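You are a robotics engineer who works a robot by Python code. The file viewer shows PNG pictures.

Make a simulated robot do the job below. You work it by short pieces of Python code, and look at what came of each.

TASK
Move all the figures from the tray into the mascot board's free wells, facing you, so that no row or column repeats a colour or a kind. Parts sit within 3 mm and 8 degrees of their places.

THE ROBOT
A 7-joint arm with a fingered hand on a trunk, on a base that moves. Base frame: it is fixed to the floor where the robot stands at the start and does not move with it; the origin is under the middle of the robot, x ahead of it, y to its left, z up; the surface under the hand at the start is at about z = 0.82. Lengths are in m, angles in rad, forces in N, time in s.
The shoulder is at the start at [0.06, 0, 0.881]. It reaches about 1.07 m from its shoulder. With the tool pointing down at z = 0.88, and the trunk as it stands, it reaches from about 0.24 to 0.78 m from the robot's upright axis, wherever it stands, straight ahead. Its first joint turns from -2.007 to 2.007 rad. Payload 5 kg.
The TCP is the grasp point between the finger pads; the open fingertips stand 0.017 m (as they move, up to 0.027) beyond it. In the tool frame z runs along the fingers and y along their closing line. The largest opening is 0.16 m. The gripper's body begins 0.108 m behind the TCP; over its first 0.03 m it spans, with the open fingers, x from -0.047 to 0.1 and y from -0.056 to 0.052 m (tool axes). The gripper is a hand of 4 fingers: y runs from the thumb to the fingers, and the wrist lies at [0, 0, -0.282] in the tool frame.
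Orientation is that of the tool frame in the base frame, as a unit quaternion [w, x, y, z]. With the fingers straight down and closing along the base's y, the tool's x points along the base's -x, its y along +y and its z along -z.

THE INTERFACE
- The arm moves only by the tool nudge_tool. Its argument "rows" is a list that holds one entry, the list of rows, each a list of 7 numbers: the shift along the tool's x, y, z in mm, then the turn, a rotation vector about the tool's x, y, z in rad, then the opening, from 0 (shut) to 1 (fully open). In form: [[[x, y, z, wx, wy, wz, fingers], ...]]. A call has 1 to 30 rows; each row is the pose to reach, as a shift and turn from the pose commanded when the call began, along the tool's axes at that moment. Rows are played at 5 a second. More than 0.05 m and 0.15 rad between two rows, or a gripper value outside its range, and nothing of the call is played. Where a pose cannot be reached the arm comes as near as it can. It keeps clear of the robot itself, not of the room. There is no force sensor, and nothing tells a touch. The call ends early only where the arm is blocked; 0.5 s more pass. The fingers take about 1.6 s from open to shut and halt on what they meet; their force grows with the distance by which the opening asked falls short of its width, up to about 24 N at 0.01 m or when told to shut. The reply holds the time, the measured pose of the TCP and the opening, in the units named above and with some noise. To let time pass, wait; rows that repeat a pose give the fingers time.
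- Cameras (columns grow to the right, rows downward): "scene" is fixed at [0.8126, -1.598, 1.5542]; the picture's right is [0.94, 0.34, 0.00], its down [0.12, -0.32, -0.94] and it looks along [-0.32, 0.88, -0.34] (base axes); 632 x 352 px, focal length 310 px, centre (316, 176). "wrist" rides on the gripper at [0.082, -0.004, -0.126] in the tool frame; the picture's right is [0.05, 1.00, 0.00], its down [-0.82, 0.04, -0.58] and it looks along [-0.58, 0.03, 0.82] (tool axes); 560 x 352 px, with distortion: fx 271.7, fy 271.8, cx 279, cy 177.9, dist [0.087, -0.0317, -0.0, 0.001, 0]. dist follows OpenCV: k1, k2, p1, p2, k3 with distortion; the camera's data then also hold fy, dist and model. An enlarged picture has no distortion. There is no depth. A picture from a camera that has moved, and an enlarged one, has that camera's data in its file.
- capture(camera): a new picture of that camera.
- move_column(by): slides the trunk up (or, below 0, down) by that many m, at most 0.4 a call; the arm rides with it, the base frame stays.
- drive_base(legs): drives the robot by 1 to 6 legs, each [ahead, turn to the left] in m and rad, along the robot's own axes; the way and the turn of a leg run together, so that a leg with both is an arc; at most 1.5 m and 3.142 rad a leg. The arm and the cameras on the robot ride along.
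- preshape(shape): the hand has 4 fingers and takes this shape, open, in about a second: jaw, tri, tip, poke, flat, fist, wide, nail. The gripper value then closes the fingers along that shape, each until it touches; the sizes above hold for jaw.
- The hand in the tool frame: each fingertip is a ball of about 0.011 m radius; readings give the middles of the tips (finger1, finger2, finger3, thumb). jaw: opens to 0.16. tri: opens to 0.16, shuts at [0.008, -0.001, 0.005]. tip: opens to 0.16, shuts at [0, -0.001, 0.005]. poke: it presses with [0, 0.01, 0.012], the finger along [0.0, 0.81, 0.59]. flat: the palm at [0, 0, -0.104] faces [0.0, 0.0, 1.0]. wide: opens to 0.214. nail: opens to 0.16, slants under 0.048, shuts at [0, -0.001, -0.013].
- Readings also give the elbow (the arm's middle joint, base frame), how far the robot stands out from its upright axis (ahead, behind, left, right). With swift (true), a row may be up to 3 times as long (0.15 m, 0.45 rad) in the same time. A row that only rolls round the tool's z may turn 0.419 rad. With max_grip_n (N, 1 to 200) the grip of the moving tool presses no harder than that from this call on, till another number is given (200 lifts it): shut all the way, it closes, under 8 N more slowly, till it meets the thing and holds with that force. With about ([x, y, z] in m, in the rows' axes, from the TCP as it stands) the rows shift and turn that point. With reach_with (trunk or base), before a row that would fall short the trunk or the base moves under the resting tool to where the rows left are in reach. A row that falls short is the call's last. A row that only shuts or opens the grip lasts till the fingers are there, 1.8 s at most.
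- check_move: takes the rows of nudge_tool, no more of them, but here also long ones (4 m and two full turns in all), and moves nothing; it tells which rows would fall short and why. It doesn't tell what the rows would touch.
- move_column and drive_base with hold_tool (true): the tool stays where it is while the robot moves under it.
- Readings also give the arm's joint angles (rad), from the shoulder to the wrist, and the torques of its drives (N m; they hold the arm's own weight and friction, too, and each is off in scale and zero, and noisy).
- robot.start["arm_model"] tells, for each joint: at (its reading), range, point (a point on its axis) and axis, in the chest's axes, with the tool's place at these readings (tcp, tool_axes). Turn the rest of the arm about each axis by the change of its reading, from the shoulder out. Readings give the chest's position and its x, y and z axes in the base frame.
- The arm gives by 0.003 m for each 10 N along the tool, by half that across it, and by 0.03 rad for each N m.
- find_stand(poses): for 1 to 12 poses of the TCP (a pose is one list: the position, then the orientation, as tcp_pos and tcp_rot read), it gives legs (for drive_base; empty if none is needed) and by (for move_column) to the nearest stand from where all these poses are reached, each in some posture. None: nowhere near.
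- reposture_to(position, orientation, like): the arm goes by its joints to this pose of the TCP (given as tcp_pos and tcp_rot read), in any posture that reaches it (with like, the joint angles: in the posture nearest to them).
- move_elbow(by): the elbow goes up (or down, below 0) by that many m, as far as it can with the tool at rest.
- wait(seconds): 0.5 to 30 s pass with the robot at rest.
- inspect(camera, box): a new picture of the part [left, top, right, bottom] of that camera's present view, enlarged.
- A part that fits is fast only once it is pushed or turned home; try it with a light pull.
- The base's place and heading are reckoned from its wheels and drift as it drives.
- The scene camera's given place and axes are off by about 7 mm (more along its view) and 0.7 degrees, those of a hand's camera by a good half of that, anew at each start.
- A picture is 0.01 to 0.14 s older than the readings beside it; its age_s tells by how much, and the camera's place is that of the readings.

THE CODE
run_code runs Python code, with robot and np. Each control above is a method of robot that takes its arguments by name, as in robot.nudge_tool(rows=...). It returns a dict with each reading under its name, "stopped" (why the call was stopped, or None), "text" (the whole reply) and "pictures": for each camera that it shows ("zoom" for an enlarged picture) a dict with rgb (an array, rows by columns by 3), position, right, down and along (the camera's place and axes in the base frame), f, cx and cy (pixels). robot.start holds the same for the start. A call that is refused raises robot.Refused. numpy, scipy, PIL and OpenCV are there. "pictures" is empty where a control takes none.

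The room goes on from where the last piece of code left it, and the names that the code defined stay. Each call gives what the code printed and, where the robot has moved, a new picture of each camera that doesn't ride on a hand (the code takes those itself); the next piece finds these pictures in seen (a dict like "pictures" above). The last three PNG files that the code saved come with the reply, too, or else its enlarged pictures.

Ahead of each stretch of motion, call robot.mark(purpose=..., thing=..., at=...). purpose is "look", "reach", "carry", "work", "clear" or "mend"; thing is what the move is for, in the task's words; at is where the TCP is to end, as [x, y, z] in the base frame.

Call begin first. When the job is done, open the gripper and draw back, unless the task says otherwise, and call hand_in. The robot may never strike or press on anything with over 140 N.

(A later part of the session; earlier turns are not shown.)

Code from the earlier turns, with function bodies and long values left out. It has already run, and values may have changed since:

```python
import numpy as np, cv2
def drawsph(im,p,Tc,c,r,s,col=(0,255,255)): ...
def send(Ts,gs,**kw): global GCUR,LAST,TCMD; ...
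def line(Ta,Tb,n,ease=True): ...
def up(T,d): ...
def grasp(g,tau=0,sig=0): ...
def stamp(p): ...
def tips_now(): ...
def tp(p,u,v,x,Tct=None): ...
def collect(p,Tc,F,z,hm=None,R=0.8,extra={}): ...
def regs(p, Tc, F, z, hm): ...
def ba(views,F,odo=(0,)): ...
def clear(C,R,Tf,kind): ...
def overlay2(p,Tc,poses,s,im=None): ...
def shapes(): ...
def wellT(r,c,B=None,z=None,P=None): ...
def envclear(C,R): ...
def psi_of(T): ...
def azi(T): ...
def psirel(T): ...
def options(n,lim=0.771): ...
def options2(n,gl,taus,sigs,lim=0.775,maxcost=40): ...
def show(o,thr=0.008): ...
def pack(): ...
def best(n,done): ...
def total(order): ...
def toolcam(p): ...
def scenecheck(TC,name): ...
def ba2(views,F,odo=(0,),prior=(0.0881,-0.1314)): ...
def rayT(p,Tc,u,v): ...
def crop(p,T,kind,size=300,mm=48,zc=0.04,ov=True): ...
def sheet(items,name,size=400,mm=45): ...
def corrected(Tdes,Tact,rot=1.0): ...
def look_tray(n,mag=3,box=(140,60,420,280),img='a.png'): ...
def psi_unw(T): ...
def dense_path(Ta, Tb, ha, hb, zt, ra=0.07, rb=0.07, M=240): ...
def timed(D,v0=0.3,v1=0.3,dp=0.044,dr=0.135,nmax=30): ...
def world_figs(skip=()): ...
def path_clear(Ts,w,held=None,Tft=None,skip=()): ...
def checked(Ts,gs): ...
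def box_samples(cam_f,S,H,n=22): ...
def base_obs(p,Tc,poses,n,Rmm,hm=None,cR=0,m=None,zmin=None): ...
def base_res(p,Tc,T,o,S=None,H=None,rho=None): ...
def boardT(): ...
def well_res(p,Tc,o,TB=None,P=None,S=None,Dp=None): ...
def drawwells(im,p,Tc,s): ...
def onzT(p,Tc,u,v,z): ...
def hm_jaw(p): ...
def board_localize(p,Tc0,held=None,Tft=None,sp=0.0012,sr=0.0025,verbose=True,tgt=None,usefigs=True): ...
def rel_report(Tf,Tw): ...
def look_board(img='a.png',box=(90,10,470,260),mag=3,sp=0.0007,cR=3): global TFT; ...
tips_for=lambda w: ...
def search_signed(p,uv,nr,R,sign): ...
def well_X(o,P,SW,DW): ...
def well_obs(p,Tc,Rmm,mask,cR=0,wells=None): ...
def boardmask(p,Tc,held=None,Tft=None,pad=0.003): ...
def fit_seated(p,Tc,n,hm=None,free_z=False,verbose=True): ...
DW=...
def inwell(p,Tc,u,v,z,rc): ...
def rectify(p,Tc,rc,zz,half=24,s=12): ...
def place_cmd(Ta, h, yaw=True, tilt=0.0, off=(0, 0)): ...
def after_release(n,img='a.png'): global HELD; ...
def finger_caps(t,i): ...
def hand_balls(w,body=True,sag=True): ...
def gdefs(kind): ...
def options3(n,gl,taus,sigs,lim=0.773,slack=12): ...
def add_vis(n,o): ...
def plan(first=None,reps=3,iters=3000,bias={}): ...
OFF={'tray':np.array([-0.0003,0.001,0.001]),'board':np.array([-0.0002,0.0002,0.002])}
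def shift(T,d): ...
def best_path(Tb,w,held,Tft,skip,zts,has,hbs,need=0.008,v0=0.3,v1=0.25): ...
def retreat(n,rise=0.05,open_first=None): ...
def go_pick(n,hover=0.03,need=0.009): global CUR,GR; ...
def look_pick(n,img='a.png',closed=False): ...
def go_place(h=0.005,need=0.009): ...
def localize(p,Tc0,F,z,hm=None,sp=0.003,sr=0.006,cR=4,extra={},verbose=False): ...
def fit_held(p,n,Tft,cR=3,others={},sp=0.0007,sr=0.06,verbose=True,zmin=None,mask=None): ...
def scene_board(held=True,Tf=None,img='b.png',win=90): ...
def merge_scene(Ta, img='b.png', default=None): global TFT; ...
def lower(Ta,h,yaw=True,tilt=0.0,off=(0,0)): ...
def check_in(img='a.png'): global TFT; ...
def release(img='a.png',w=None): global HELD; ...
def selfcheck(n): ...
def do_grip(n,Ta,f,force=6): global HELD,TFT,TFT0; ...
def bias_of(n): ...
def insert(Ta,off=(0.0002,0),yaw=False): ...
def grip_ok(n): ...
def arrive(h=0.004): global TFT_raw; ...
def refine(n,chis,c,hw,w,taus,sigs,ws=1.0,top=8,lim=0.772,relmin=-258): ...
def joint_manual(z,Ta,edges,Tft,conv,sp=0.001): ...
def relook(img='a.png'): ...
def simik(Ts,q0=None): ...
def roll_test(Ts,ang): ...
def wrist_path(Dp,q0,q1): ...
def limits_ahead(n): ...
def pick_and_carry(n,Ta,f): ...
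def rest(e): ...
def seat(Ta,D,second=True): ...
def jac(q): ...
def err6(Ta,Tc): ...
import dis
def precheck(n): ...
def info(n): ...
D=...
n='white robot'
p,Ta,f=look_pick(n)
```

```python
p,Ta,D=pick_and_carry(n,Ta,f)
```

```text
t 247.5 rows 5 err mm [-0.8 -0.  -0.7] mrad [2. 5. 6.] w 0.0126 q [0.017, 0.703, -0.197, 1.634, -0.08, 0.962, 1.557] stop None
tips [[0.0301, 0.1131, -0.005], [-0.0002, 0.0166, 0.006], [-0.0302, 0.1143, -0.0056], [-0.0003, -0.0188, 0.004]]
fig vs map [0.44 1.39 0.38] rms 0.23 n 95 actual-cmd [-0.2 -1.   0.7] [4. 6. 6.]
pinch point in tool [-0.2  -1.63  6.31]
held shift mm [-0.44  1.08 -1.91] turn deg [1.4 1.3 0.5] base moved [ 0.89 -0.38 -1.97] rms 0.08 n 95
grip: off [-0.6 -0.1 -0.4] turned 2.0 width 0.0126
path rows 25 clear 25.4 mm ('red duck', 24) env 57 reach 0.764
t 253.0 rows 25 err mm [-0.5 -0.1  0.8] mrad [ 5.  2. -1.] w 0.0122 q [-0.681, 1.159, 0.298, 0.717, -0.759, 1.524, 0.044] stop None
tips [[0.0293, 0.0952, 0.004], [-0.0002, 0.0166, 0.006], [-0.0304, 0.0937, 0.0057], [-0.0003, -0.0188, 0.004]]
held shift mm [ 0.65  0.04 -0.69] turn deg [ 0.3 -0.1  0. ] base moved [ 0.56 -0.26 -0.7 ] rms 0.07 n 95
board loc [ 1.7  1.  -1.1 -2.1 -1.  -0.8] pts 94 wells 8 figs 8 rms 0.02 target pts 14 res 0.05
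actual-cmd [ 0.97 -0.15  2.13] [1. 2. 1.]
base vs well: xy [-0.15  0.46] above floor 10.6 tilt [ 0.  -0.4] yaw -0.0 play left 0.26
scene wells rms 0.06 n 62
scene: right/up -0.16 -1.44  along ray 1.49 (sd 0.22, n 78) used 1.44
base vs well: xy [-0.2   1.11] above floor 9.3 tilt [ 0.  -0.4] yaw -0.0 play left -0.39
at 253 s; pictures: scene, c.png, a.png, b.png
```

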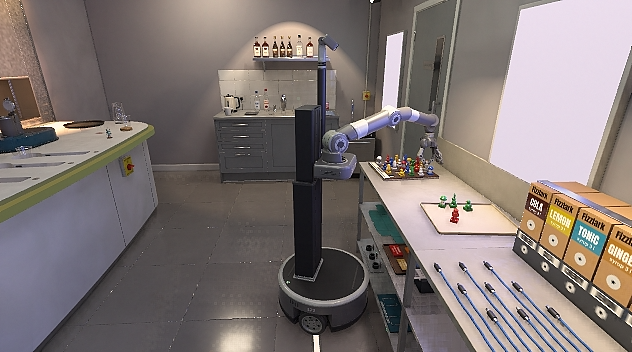

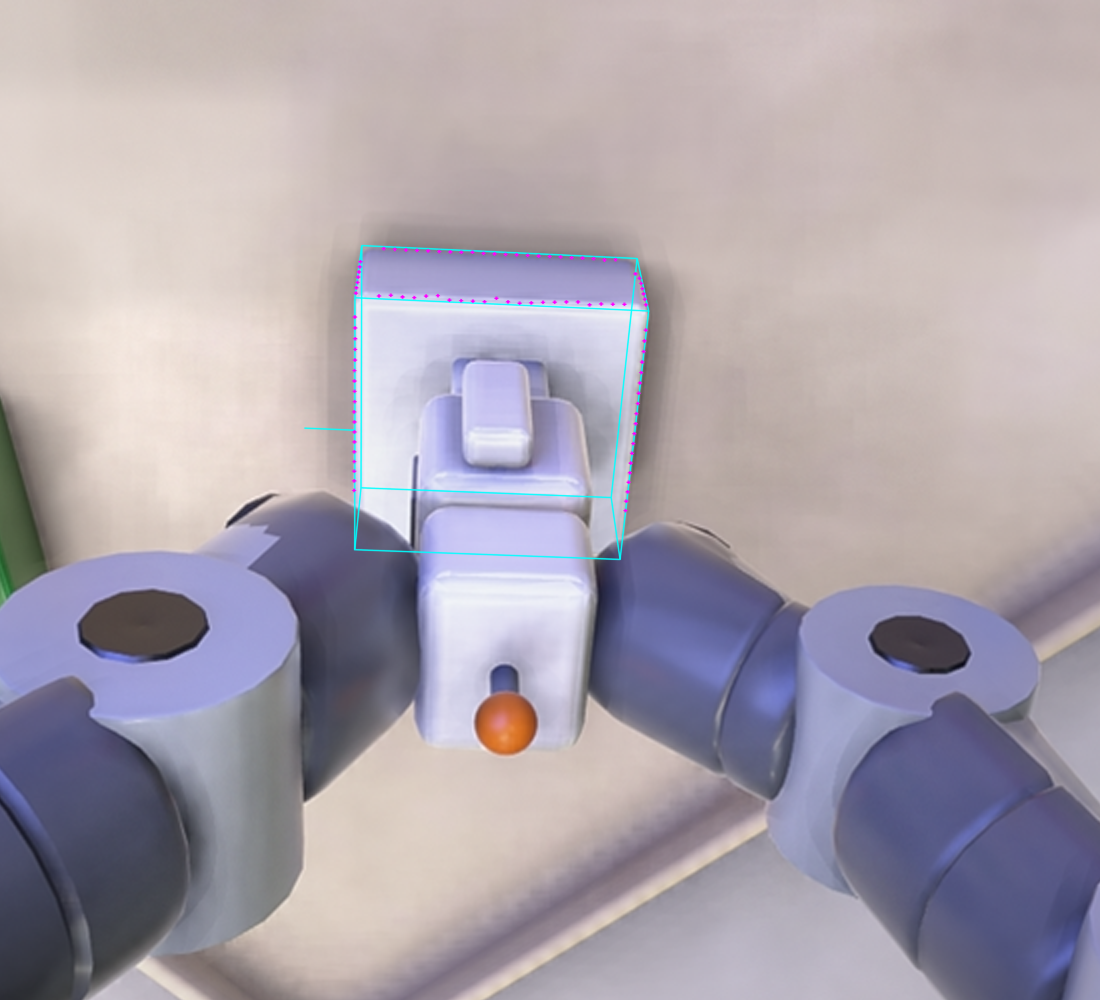

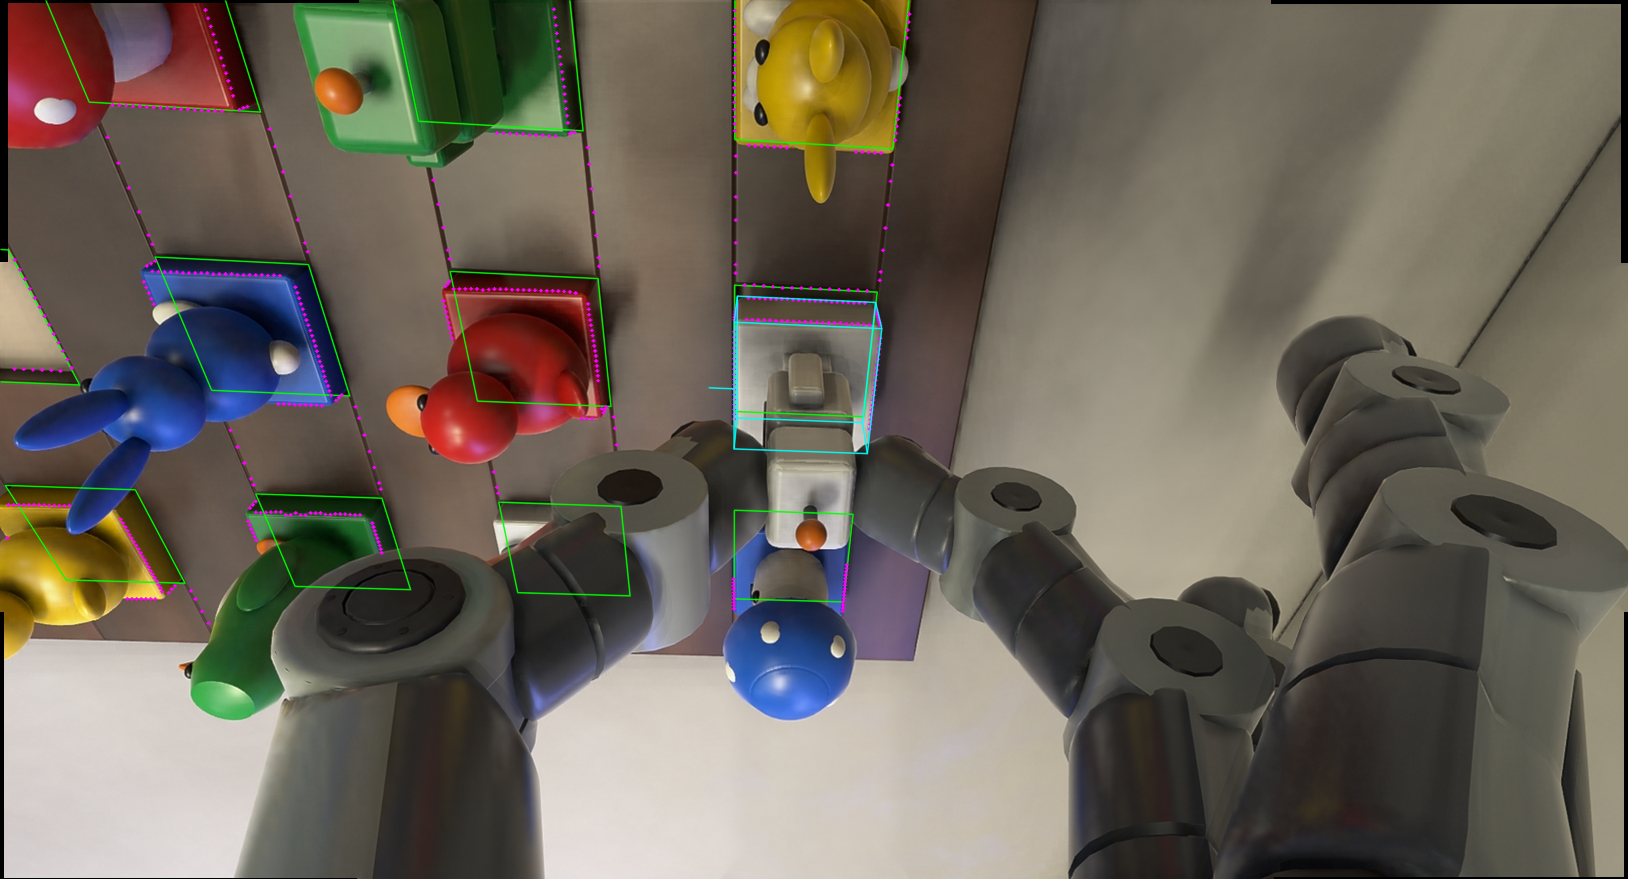

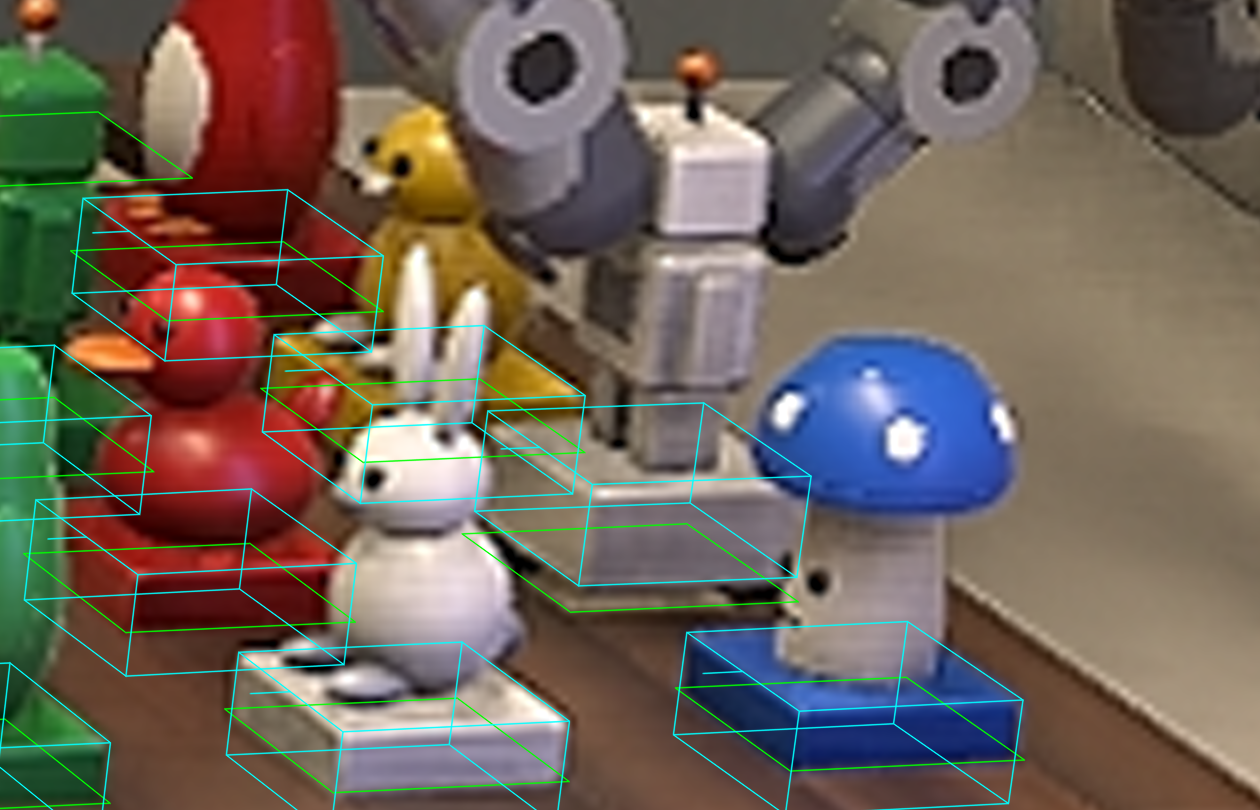

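```python
ok,Ta,D=seat(Ta,D,second=False)
```

```text
t 254.0 rows 4 err mm [-2.  -0.1  0.6] mrad [ 8.  3. -1.] w 0.0122 q [-0.681, 1.164, 0.298, 0.73, -0.754, 1.501, 0.058] stop None
board loc [ 3.6  2.3 -0.4 -0.8 -0.6 -0.2] pts 72 wells 7 figs 7 rms 0.03 
if it has not moved in the pinch: base vs well: xy [0.36 1.56] above floor 0.9 tilt [-0.1 -0.3] yaw -0.0 play left -0.84
held shift mm [ 0.01 -0.06 -1.08] turn deg [-0.1  1.2 -0. ] base moved [ 1.24  0.01 -1.11] rms 0.05 n 65
base vs well: xy [0.38 0.29] above floor 2.0 tilt [-1.3 -0.2] yaw 0.0 play left 0.33
seated tilt 1.3
at 254 s; pictures: scene, a.png
```

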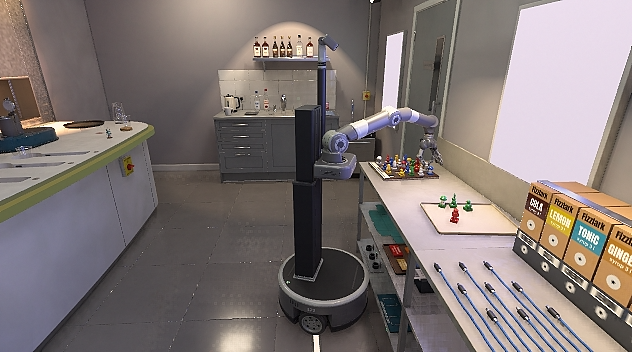

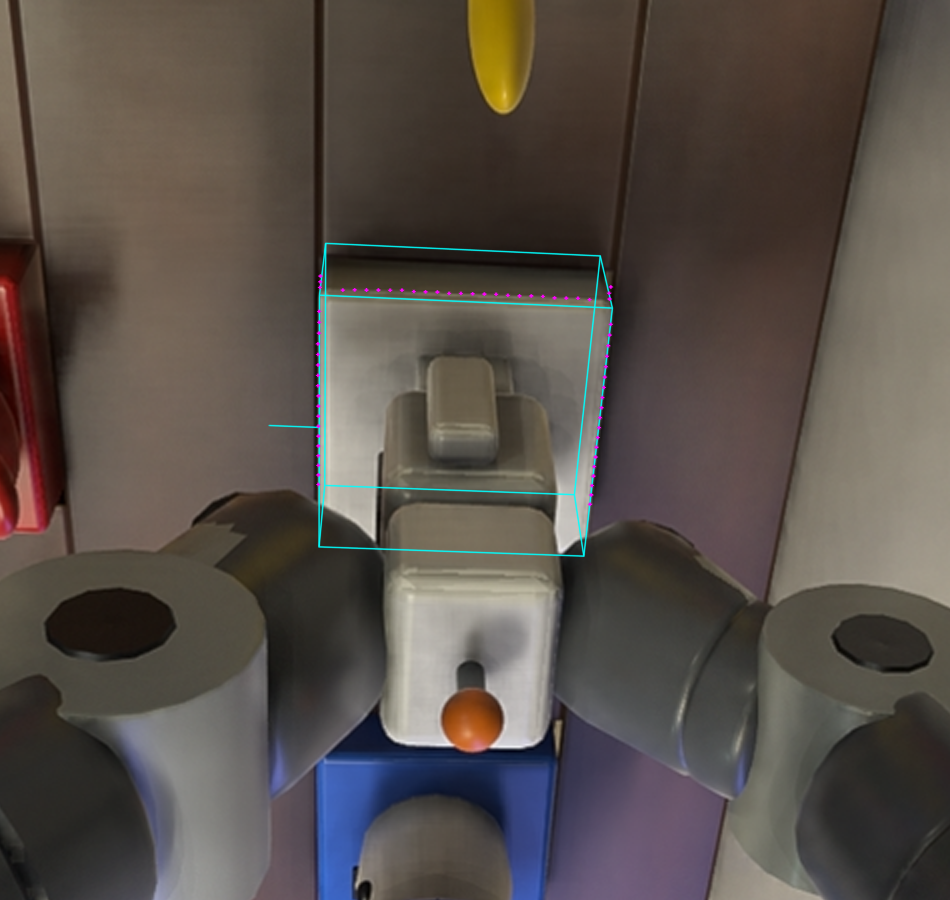

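```python
p=release('c.png')
n='green mushroom'
print(info(n))
```

```text
t 256.2 rows 4 err mm [-2.3  0.4  0.4] mrad [ 8.  3. -1.] w 0.0266 q [-0.689, 1.126, 0.286, 0.702, -0.763, 1.581, 0.014] stop None
board loc [ 2.3  1.1 -1.5 -0.  -1.5  0.1] pts 141 wells 10 figs 8 rms 0.02 
white robot in well: xy [ 0.43 -1.29] z 1.35 yaw -0.1 n 77 rms 0.04
white robot in well: xy [ 0.37 -0.77] z 0.00 yaw 0.0 n 77 rms 0.15
green mushroom (45, (0, 0, 46), 17.1, 45, 0) 0 0 rel -157 -254 yaw -2.66 -3.43 now -1.07 reach 0.603 0.577
joints ahead: q5 -0.78..-0.23 q6 0.91..1.63 q7 -0.01..2.62
whole way in reach: True
True
at 256 s; pictures: scene, c.png
```

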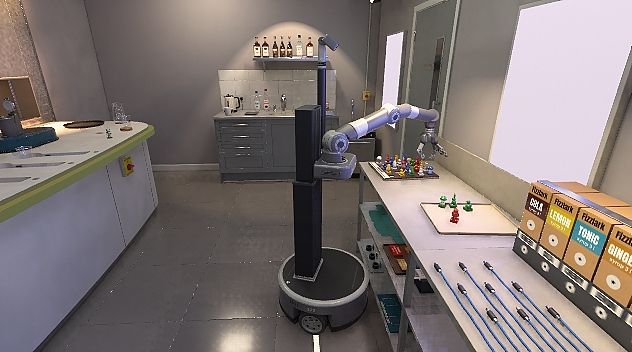

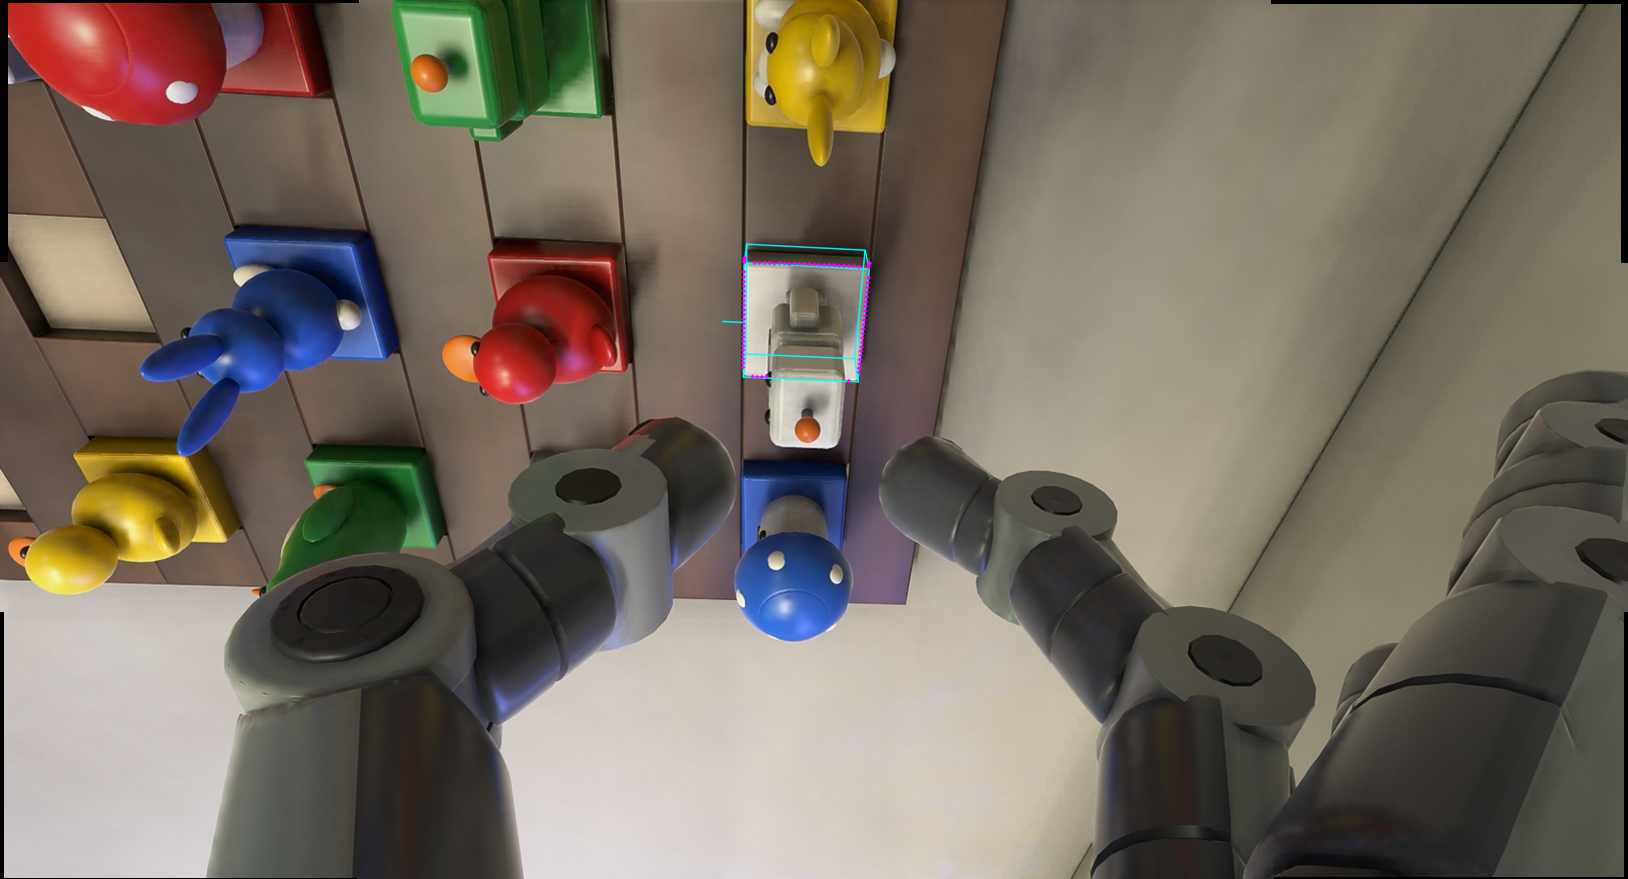

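```python
go_pick(n)
p,Ta,f=look_pick(n)
```

```text
path rows 17 clear 29.8 mm ('white robot', 0) env 58 reach 0.764
t 260.1 rows 17 err mm [-1.3  0.8  1.5] mrad [3. 5. 3.] w 0.0423 q [0.045, 0.689, 0.023, 1.585, -0.286, 1.018, 0.894] stop None
loc 3 [ 1.6 -0.4 -1.5  0.6  0.5 -0.2] rms 0.07
fig vs map [ 0.28  0.19 -0.08] rms 0.02 n 109 actual-cmd [-0.4 -0.2  0.4] [3. 3. 3.]
at 260 s; pictures: scene, a.png
```

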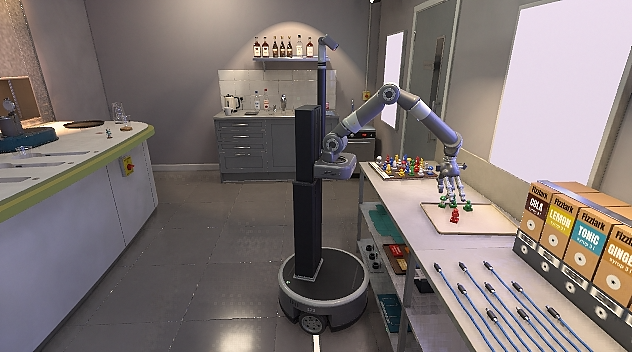

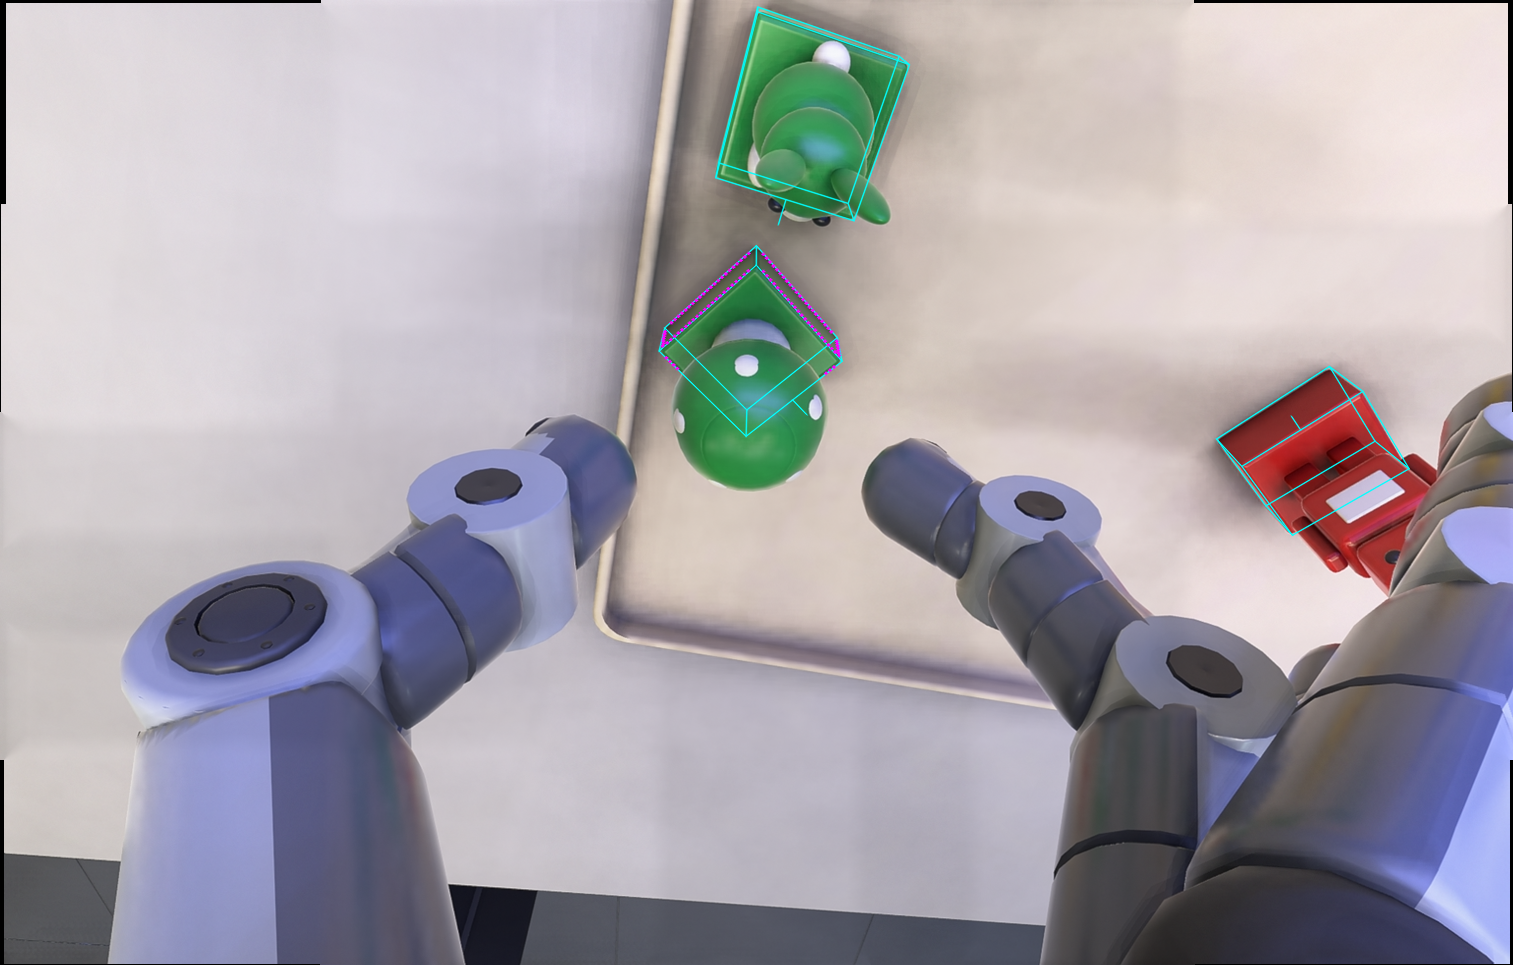

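```python
print(OFF)
ins=list(dis.get_instructions(go_place))
print(' '.join(str(i.argval) if i.opname.startswith(('LOAD','STORE')) else (i.opname+':'+i.argrepr) for i in ins[:75] if i.opname not in('PUSH_NULL','RESUME','PRECALL','CACHE')))
```

```text
{'tray': array([0.0002, 0.0008, 0.    ]), 'board': array([0.    , 0.0006, 0.003 ])}
HELD n wellT TGT n BINARY_SUBSCR: CALL_FUNCTION_EX: Tw np linalg inv TFT0 CALL: Tn shift up Tw DW h BINARY_OP:+ CALL: Tn BINARY_OP:@ OFF board BINARY_SUBSCR: UNARY_NEGATIVE: CALL: ('Tb', 'Tb') (2, 3) BINARY_SUBSCR: ZB DW BINARY_OP:+ h BINARY_OP:+ BINARY_OP:- dz best_path ('Tb', 'n') split CALL: 1 BINARY_SUBSCR: mushroom COMPARE_OP:bool(!=) POP_JUMP_IF_FALSE:to L1 0.021 JUMP_FORWARD:to L2 0.035 n TFT0 () 0.932 dz BINARY_OP:+ 0.942 dz BINARY_OP:+ 0.925 dz BINARY_OP:+ BUILD_TUPLE: (0.06, 0.045, 0.03, 0.015) (0.05, 0.035, 0.02) need 0.25 0.2 CALL: UNPACK_SEQUENCE: ('c', 'Ts') c 0.006 COMPARE_OP:bool(>)
at 260 s; pictures: none, as the robot has not moved
```

```python
OFF0=OFF['board'].copy()
OFF['board']=np.array([-0.0013,-0.0014,0.0026])
p,Ta,D=pick_and_carry(n,Ta,f)
```

```text
t 262.5 rows 5 err mm [-1.   1.3  0.1] mrad [7. 5. 6.] w 0.0285 q [0.042, 0.738, 0.021, 1.587, -0.267, 0.955, 0.913] stop None
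tips [[0.0298, 0.1143, -0.0066], [-0.0004, 0.0248, 0.0064], [-0.0298, 0.1144, -0.0062], [-0.0003, -0.0276, 0.0048]]
fig vs map [ 0.5  -0.31 -0.41] rms 0.05 n 111 actual-cmd [0.3 0.3 1.5] [5. 6. 4.]
pinch point in tool [-0.91  0.13  5.96]
held shift mm [-0.33 -0.79 -1.31] turn deg [-1.   1.1 -0.2] base moved [ 0.59  0.06 -1.33] rms 0.02 n 112
grip: off [-1.2 -0.1 -0.1] turned 1.8 width 0.0285
path rows 19 clear 16.2 mm ('green rabbit', 0) env 187 reach 0.608
t 266.9 rows 19 err mm [-2.8  1.3  2.7] mrad [7. 5. 6.] w 0.0284 q [-0.867, 0.644, 0.028, 1.702, -0.213, 0.908, 2.578] stop None
tips [[0.0304, 0.099, 0.0023], [-0.0004, 0.0248, 0.0064], [-0.03, 0.0996, 0.0032], [-0.0003, -0.0276, 0.0048]]
held shift mm [ 0.11 -0.03 -0.43] turn deg [-0.3  0.3 -0. ] base moved [ 0.38  0.24 -0.44] rms 0.02 n 112
board loc [-0.  -1.  -2.  -1.9  0.6 -0. ] pts 221 wells 14 figs 9 rms 0.05 target pts 40 res 0.08
actual-cmd [-1.83  0.75  2.89] [8. 9. 8.]
base vs well: xy [-0.43 -2.28] above floor 11.5 tilt [-0.2 -0.2] yaw 0.5 play left -1.69
scene wells rms 0.07 n 52
scene: base hidden, used 0.10
base vs well: xy [-0.39 -2.31] above floor 11.4 tilt [-0.2 -0.2] yaw 0.5 play left -1.72
at 267 s; pictures: scene, c.png, a.png, b.png
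```

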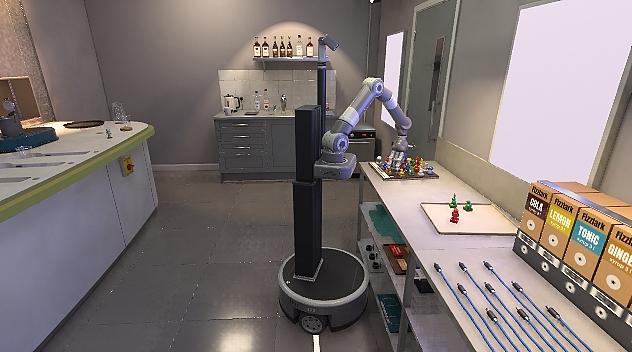

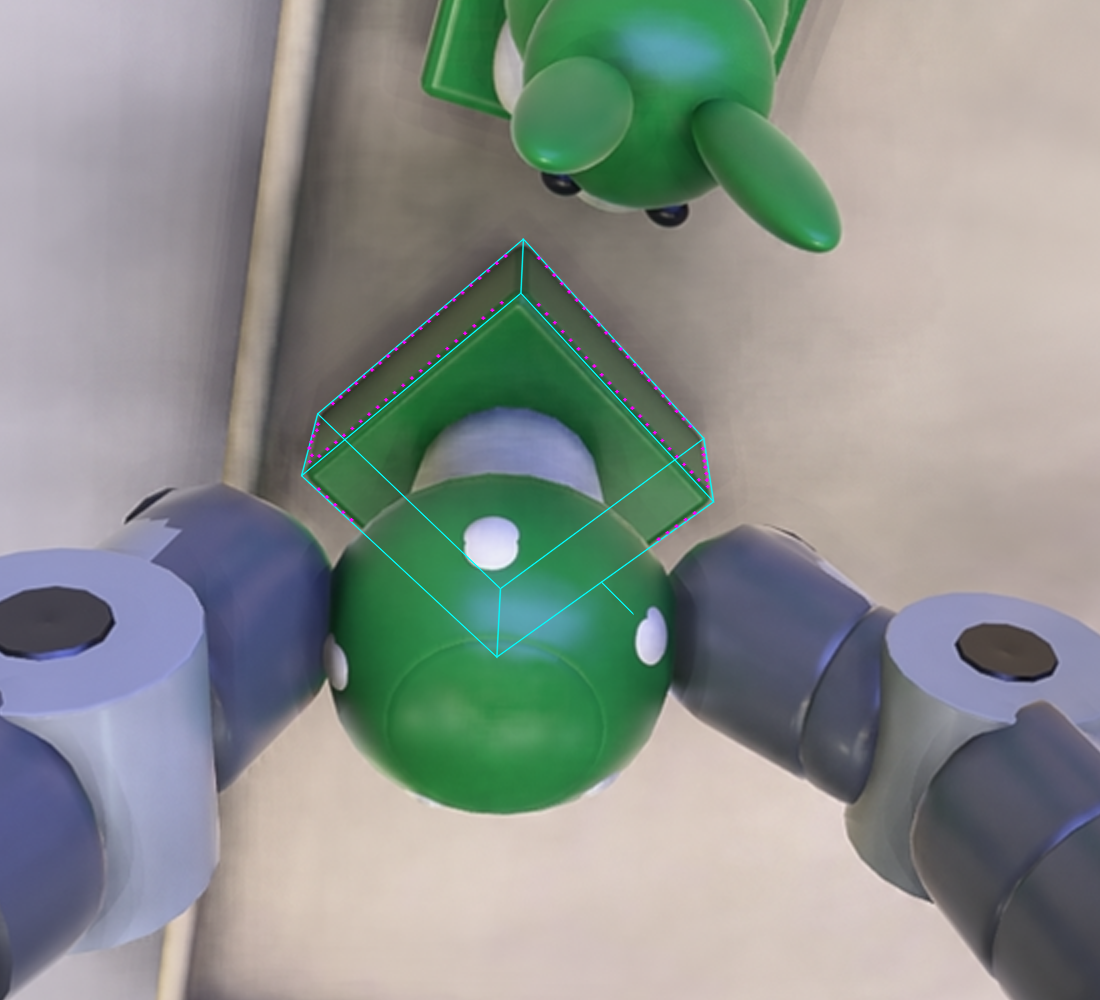

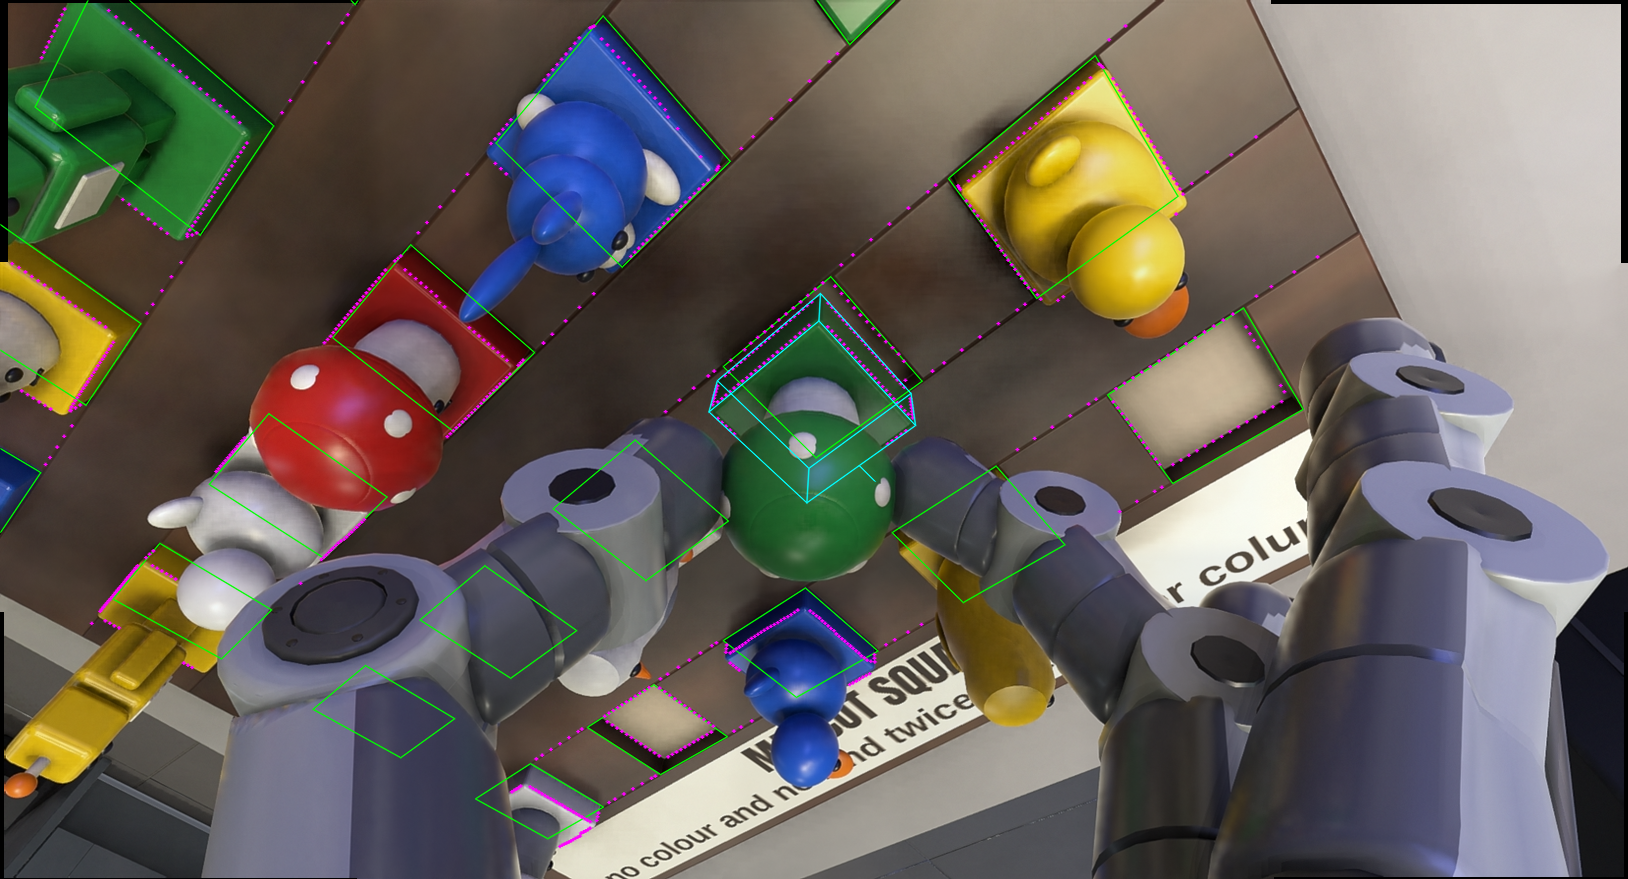

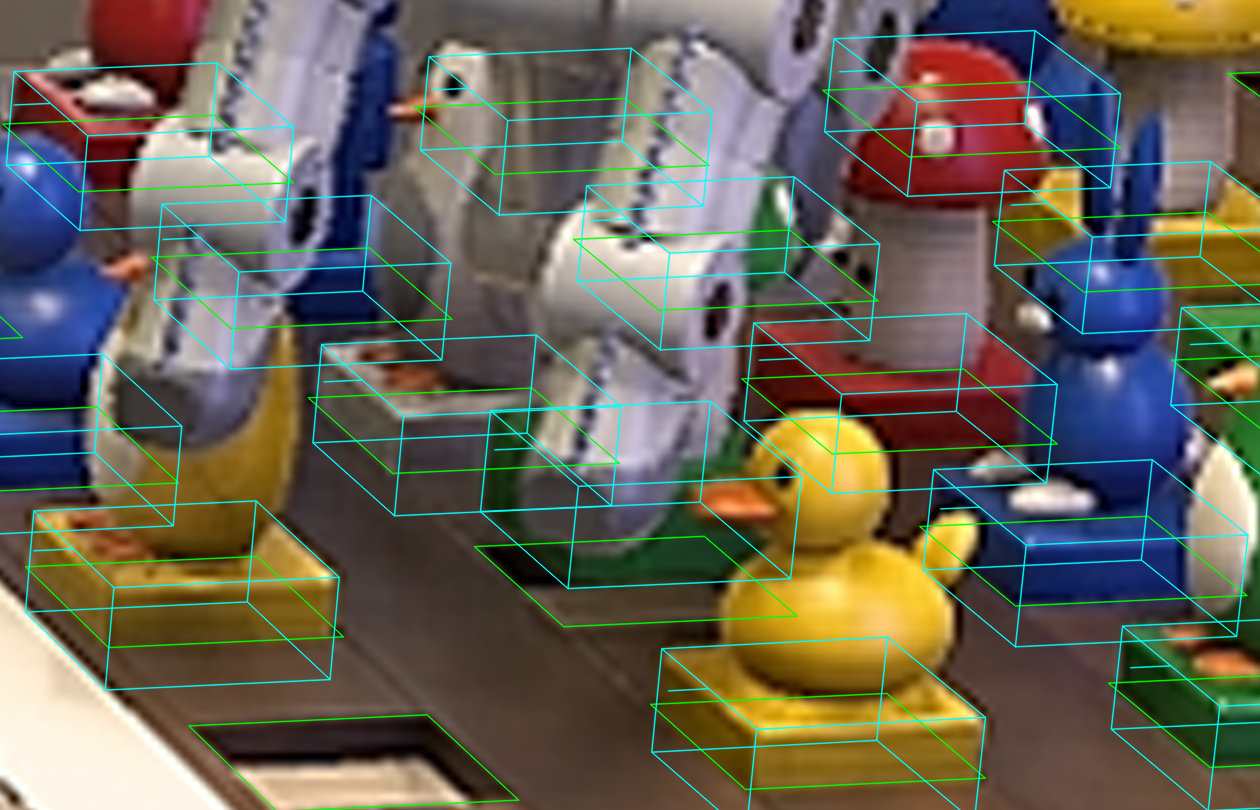

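```python
OFF['board']=OFF0.copy()
lower(Ta,DW+0.0012,off=rest(D[:2,3]))
p,Ta,D=relook('c.png')
if np.abs(D[:2,3]).max()<0.0011: ok,Ta,D=seat(Ta,D,second=False)
```

```text
t 267.7 rows 3 err mm [-1.9 -0.1  0.5] mrad [-1.  5. -1.] w 0.0284 q [-0.871, 0.649, 0.021, 1.703, -0.211, 0.904, 2.592] stop None
board loc [ 1.6 -1.7 -2.1 -2.1 -1.7 -0.1] pts 196 wells 13 figs 10 rms 0.05 target pts 15 res 0.06
actual-cmd [-1.08 -0.34  2.95]
pinch check: moved [ 0.05  0.03 -0.04]
base vs well: xy [-0.21  1.02] above floor 8.0 tilt [ 0.1 -0.3] yaw -0.4 play left -0.42
t 268.8 rows 4 err mm [-2.6 -1.1  1.2] mrad [1. 6. 3.] w 0.0284 q [-0.873, 0.661, 0.021, 1.709, -0.204, 0.883, 2.597] stop None
board loc [-1.2 -0.8 -1.6 -0.3  7.7  1.2] pts 166 wells 10 figs 8 rms 0.07 
if it has not moved in the pinch: base vs well: xy [ 0.51 -0.69] above floor -0.4 tilt [ 0.4 -0.6] yaw -0.2 play left -0.03
held shift mm [ 0.04 -0.02 -0.1 ] turn deg [ 0.3 -0.7 -0.2] base moved [-0.52 -0.27 -0.09] rms 0.03 n 60
base vs well: xy [ 0.69 -1.25] above floor -0.3 tilt [-0.3 -0.9] yaw -0.0 play left -0.54
seated tilt 0.9
at 269 s; pictures: scene, c.png, a.png
```

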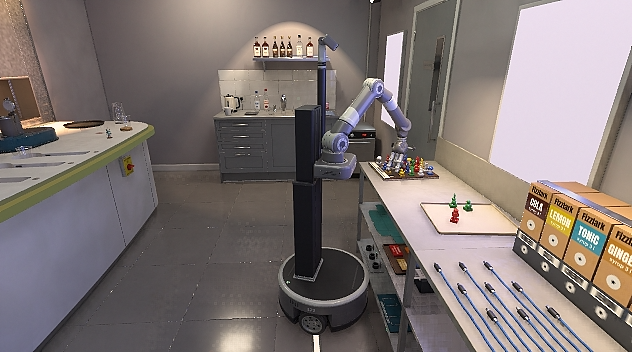

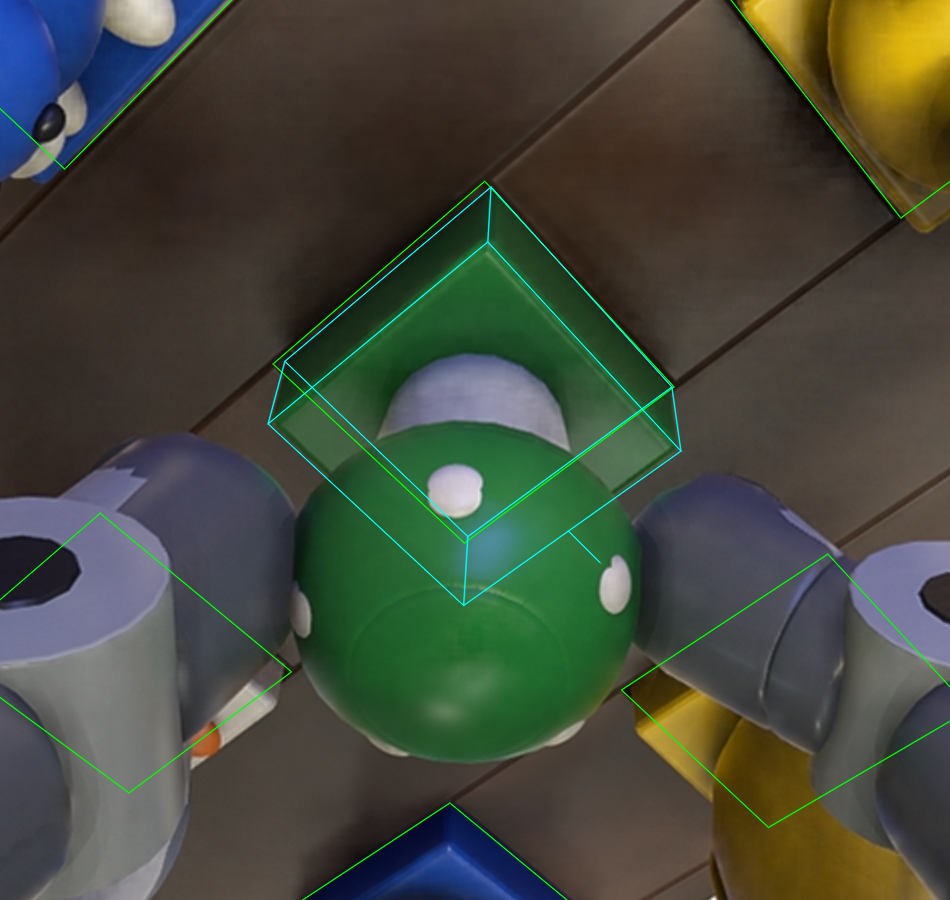

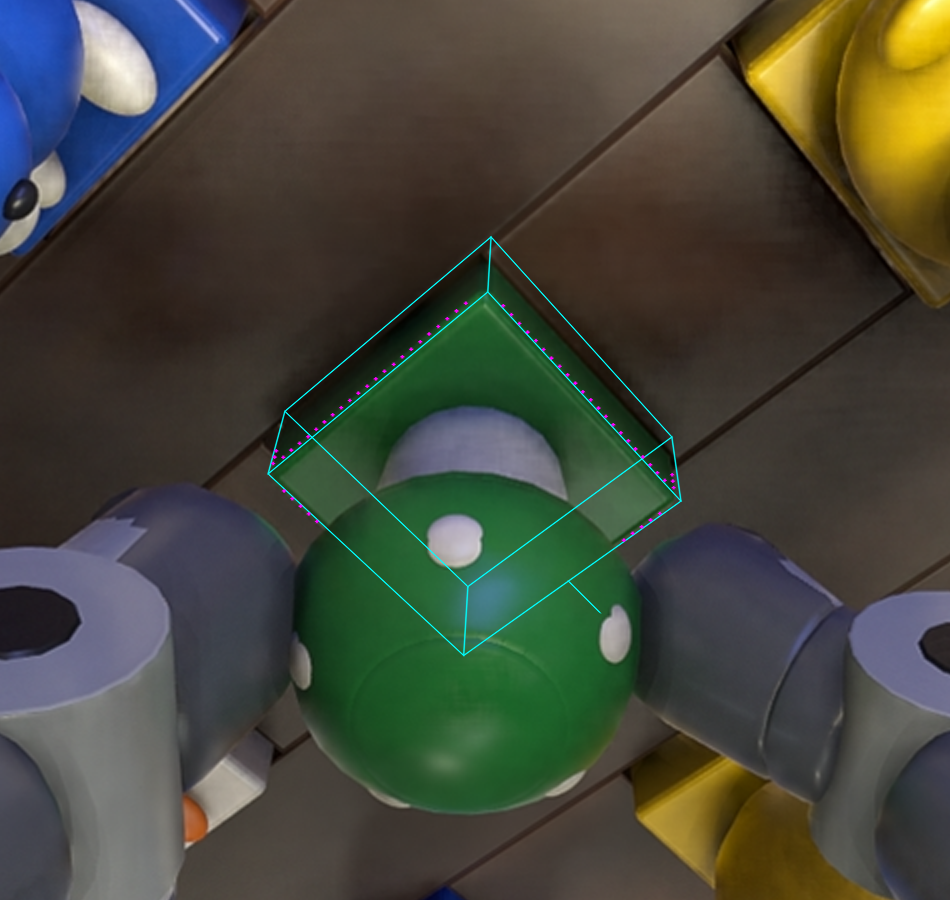

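```python
p=release('c.png')
n='green rabbit'
print(info(n))
out=refine(n,list(range(45,136,15))+list(range(225,316,15)),(1.7,0,46.2),9.4,36,[-8,-4,0,4,8],[-4,0,4],top=10)
```

```text
t 270.8 rows 4 err mm [-2.2 -2.  -0.2] mrad [0. 2. 2.] w 0.0432 q [-0.878, 0.595, 0.012, 1.7, -0.225, 0.972, 2.569] stop None
board loc [ 1.3 -0.2 -1.8  0.9 -1.8 -0.9] pts 227 wells 14 figs 11 rms 0.05 
green mushroom in well: xy [0.79 0.3 ] z -0.34 yaw 0.1 n 58 rms 0.03
green mushroom in well: xy [0.67 0.42] z -0.00 yaw 0.1 n 58 rms 0.02
green rabbit (60, (1.7, 0, 46.2), 9.4, 36, 0.8999999999999999) 0 0 rel -201 -254 yaw -3.41 -3.17 now -3.44 reach 0.656 0.602
joints ahead: q5 -0.38..-0.20 q6 0.97..1.25 q7 1.54..2.67
whole way in reach: True
True
(60, (1.7, 0, 46.2)) 0 0 cost 0.2 clear 23 11 own 8 rel -200 -253 yaw -195 -181 reach 0.656 0.602
(60, (1.7, 0, 46.2)) -4 0 cost 1.2 clear 23 12 own 8 rel -201 -255 yaw -195 -181 reach 0.637 0.597
(60, (1.7, 0, 46.2)) 4 0 cost 2.0 clear 23 10 own 8 rel -200 -251 yaw -195 -181 reach 0.675 0.608
(225, (1.7, 0, 46.2)) 0 0 cost 2.1 clear 23 9 own 9 rel -35 -88 yaw -30 -16 reach 0.656 0.603
(60, (1.7, 0, 46.2)) -8 0 cost 2.4 clear 21 12 own 8 rel -202 -257 yaw -195 -181 reach 0.619 0.592
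(225, (1.7, 0, 46.2)) -4 0 cost 3.5 clear 23 9 own 9 rel -34 -86 yaw -30 -16 reach 0.673 0.604
(60, (1.7, 0, 46.2)) 0 -4 cost 4.0 clear 22 12 own 8 rel -202 -254 yaw -195 -181 reach 0.663 0.621
(60, (1.7, 0, 46.2)) 8 0 cost 4.3 clear 21 9 own 8 rel -199 -250 yaw -195 -181 reach 0.693 0.614
(60, (1.7, 0, 46.2)) 4 -4 cost 5.2 clear 22 12 own 8 rel -201 -252 yaw -195 -181 reach 0.682 0.627
(300, (1.7, 0, 46.2)) 8 0 cost 5.3 clear 21 9 own 8 rel 41 -14 yaw 44 58 reach 0.625 0.564
at 271 s; pictures: scene, c.png
```

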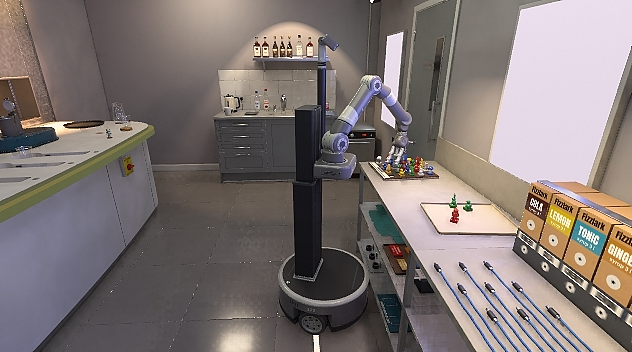

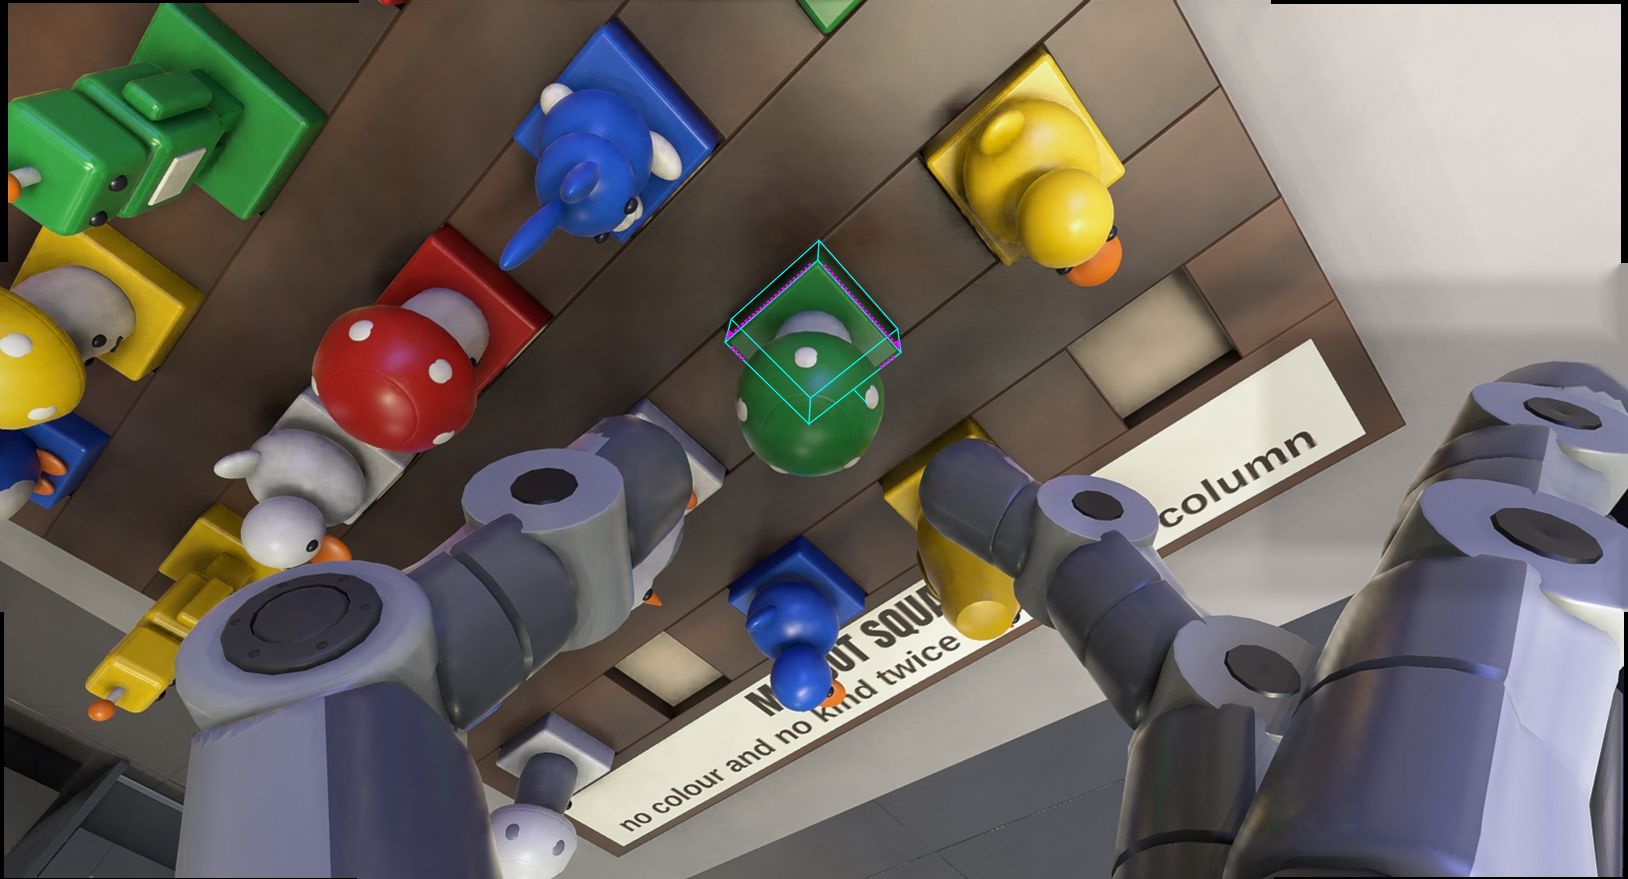

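```python
go_pick(n)
p,Ta,f=look_pick(n)
```

```text
path rows 17 clear 23.6 mm ('green mushroom', 0) env 151 reach 0.660
t 274.7 rows 17 err mm [-0.9  1.4  0.7] mrad [-4.  1.  3.] w 0.0376 q [-0.052, 0.815, -0.089, 1.354, -0.236, 1.148, 1.573] stop None
loc 2 [ 1.7 -1.4  0.3  1.1  1.1 -0.9] rms 0.11
fig vs map [-0.01  0.28 -1.01] rms 0.15 n 111 actual-cmd [-1.1 -0.  -1.1] [-1.  4.  2.]
at 275 s; pictures: scene, a.png
```

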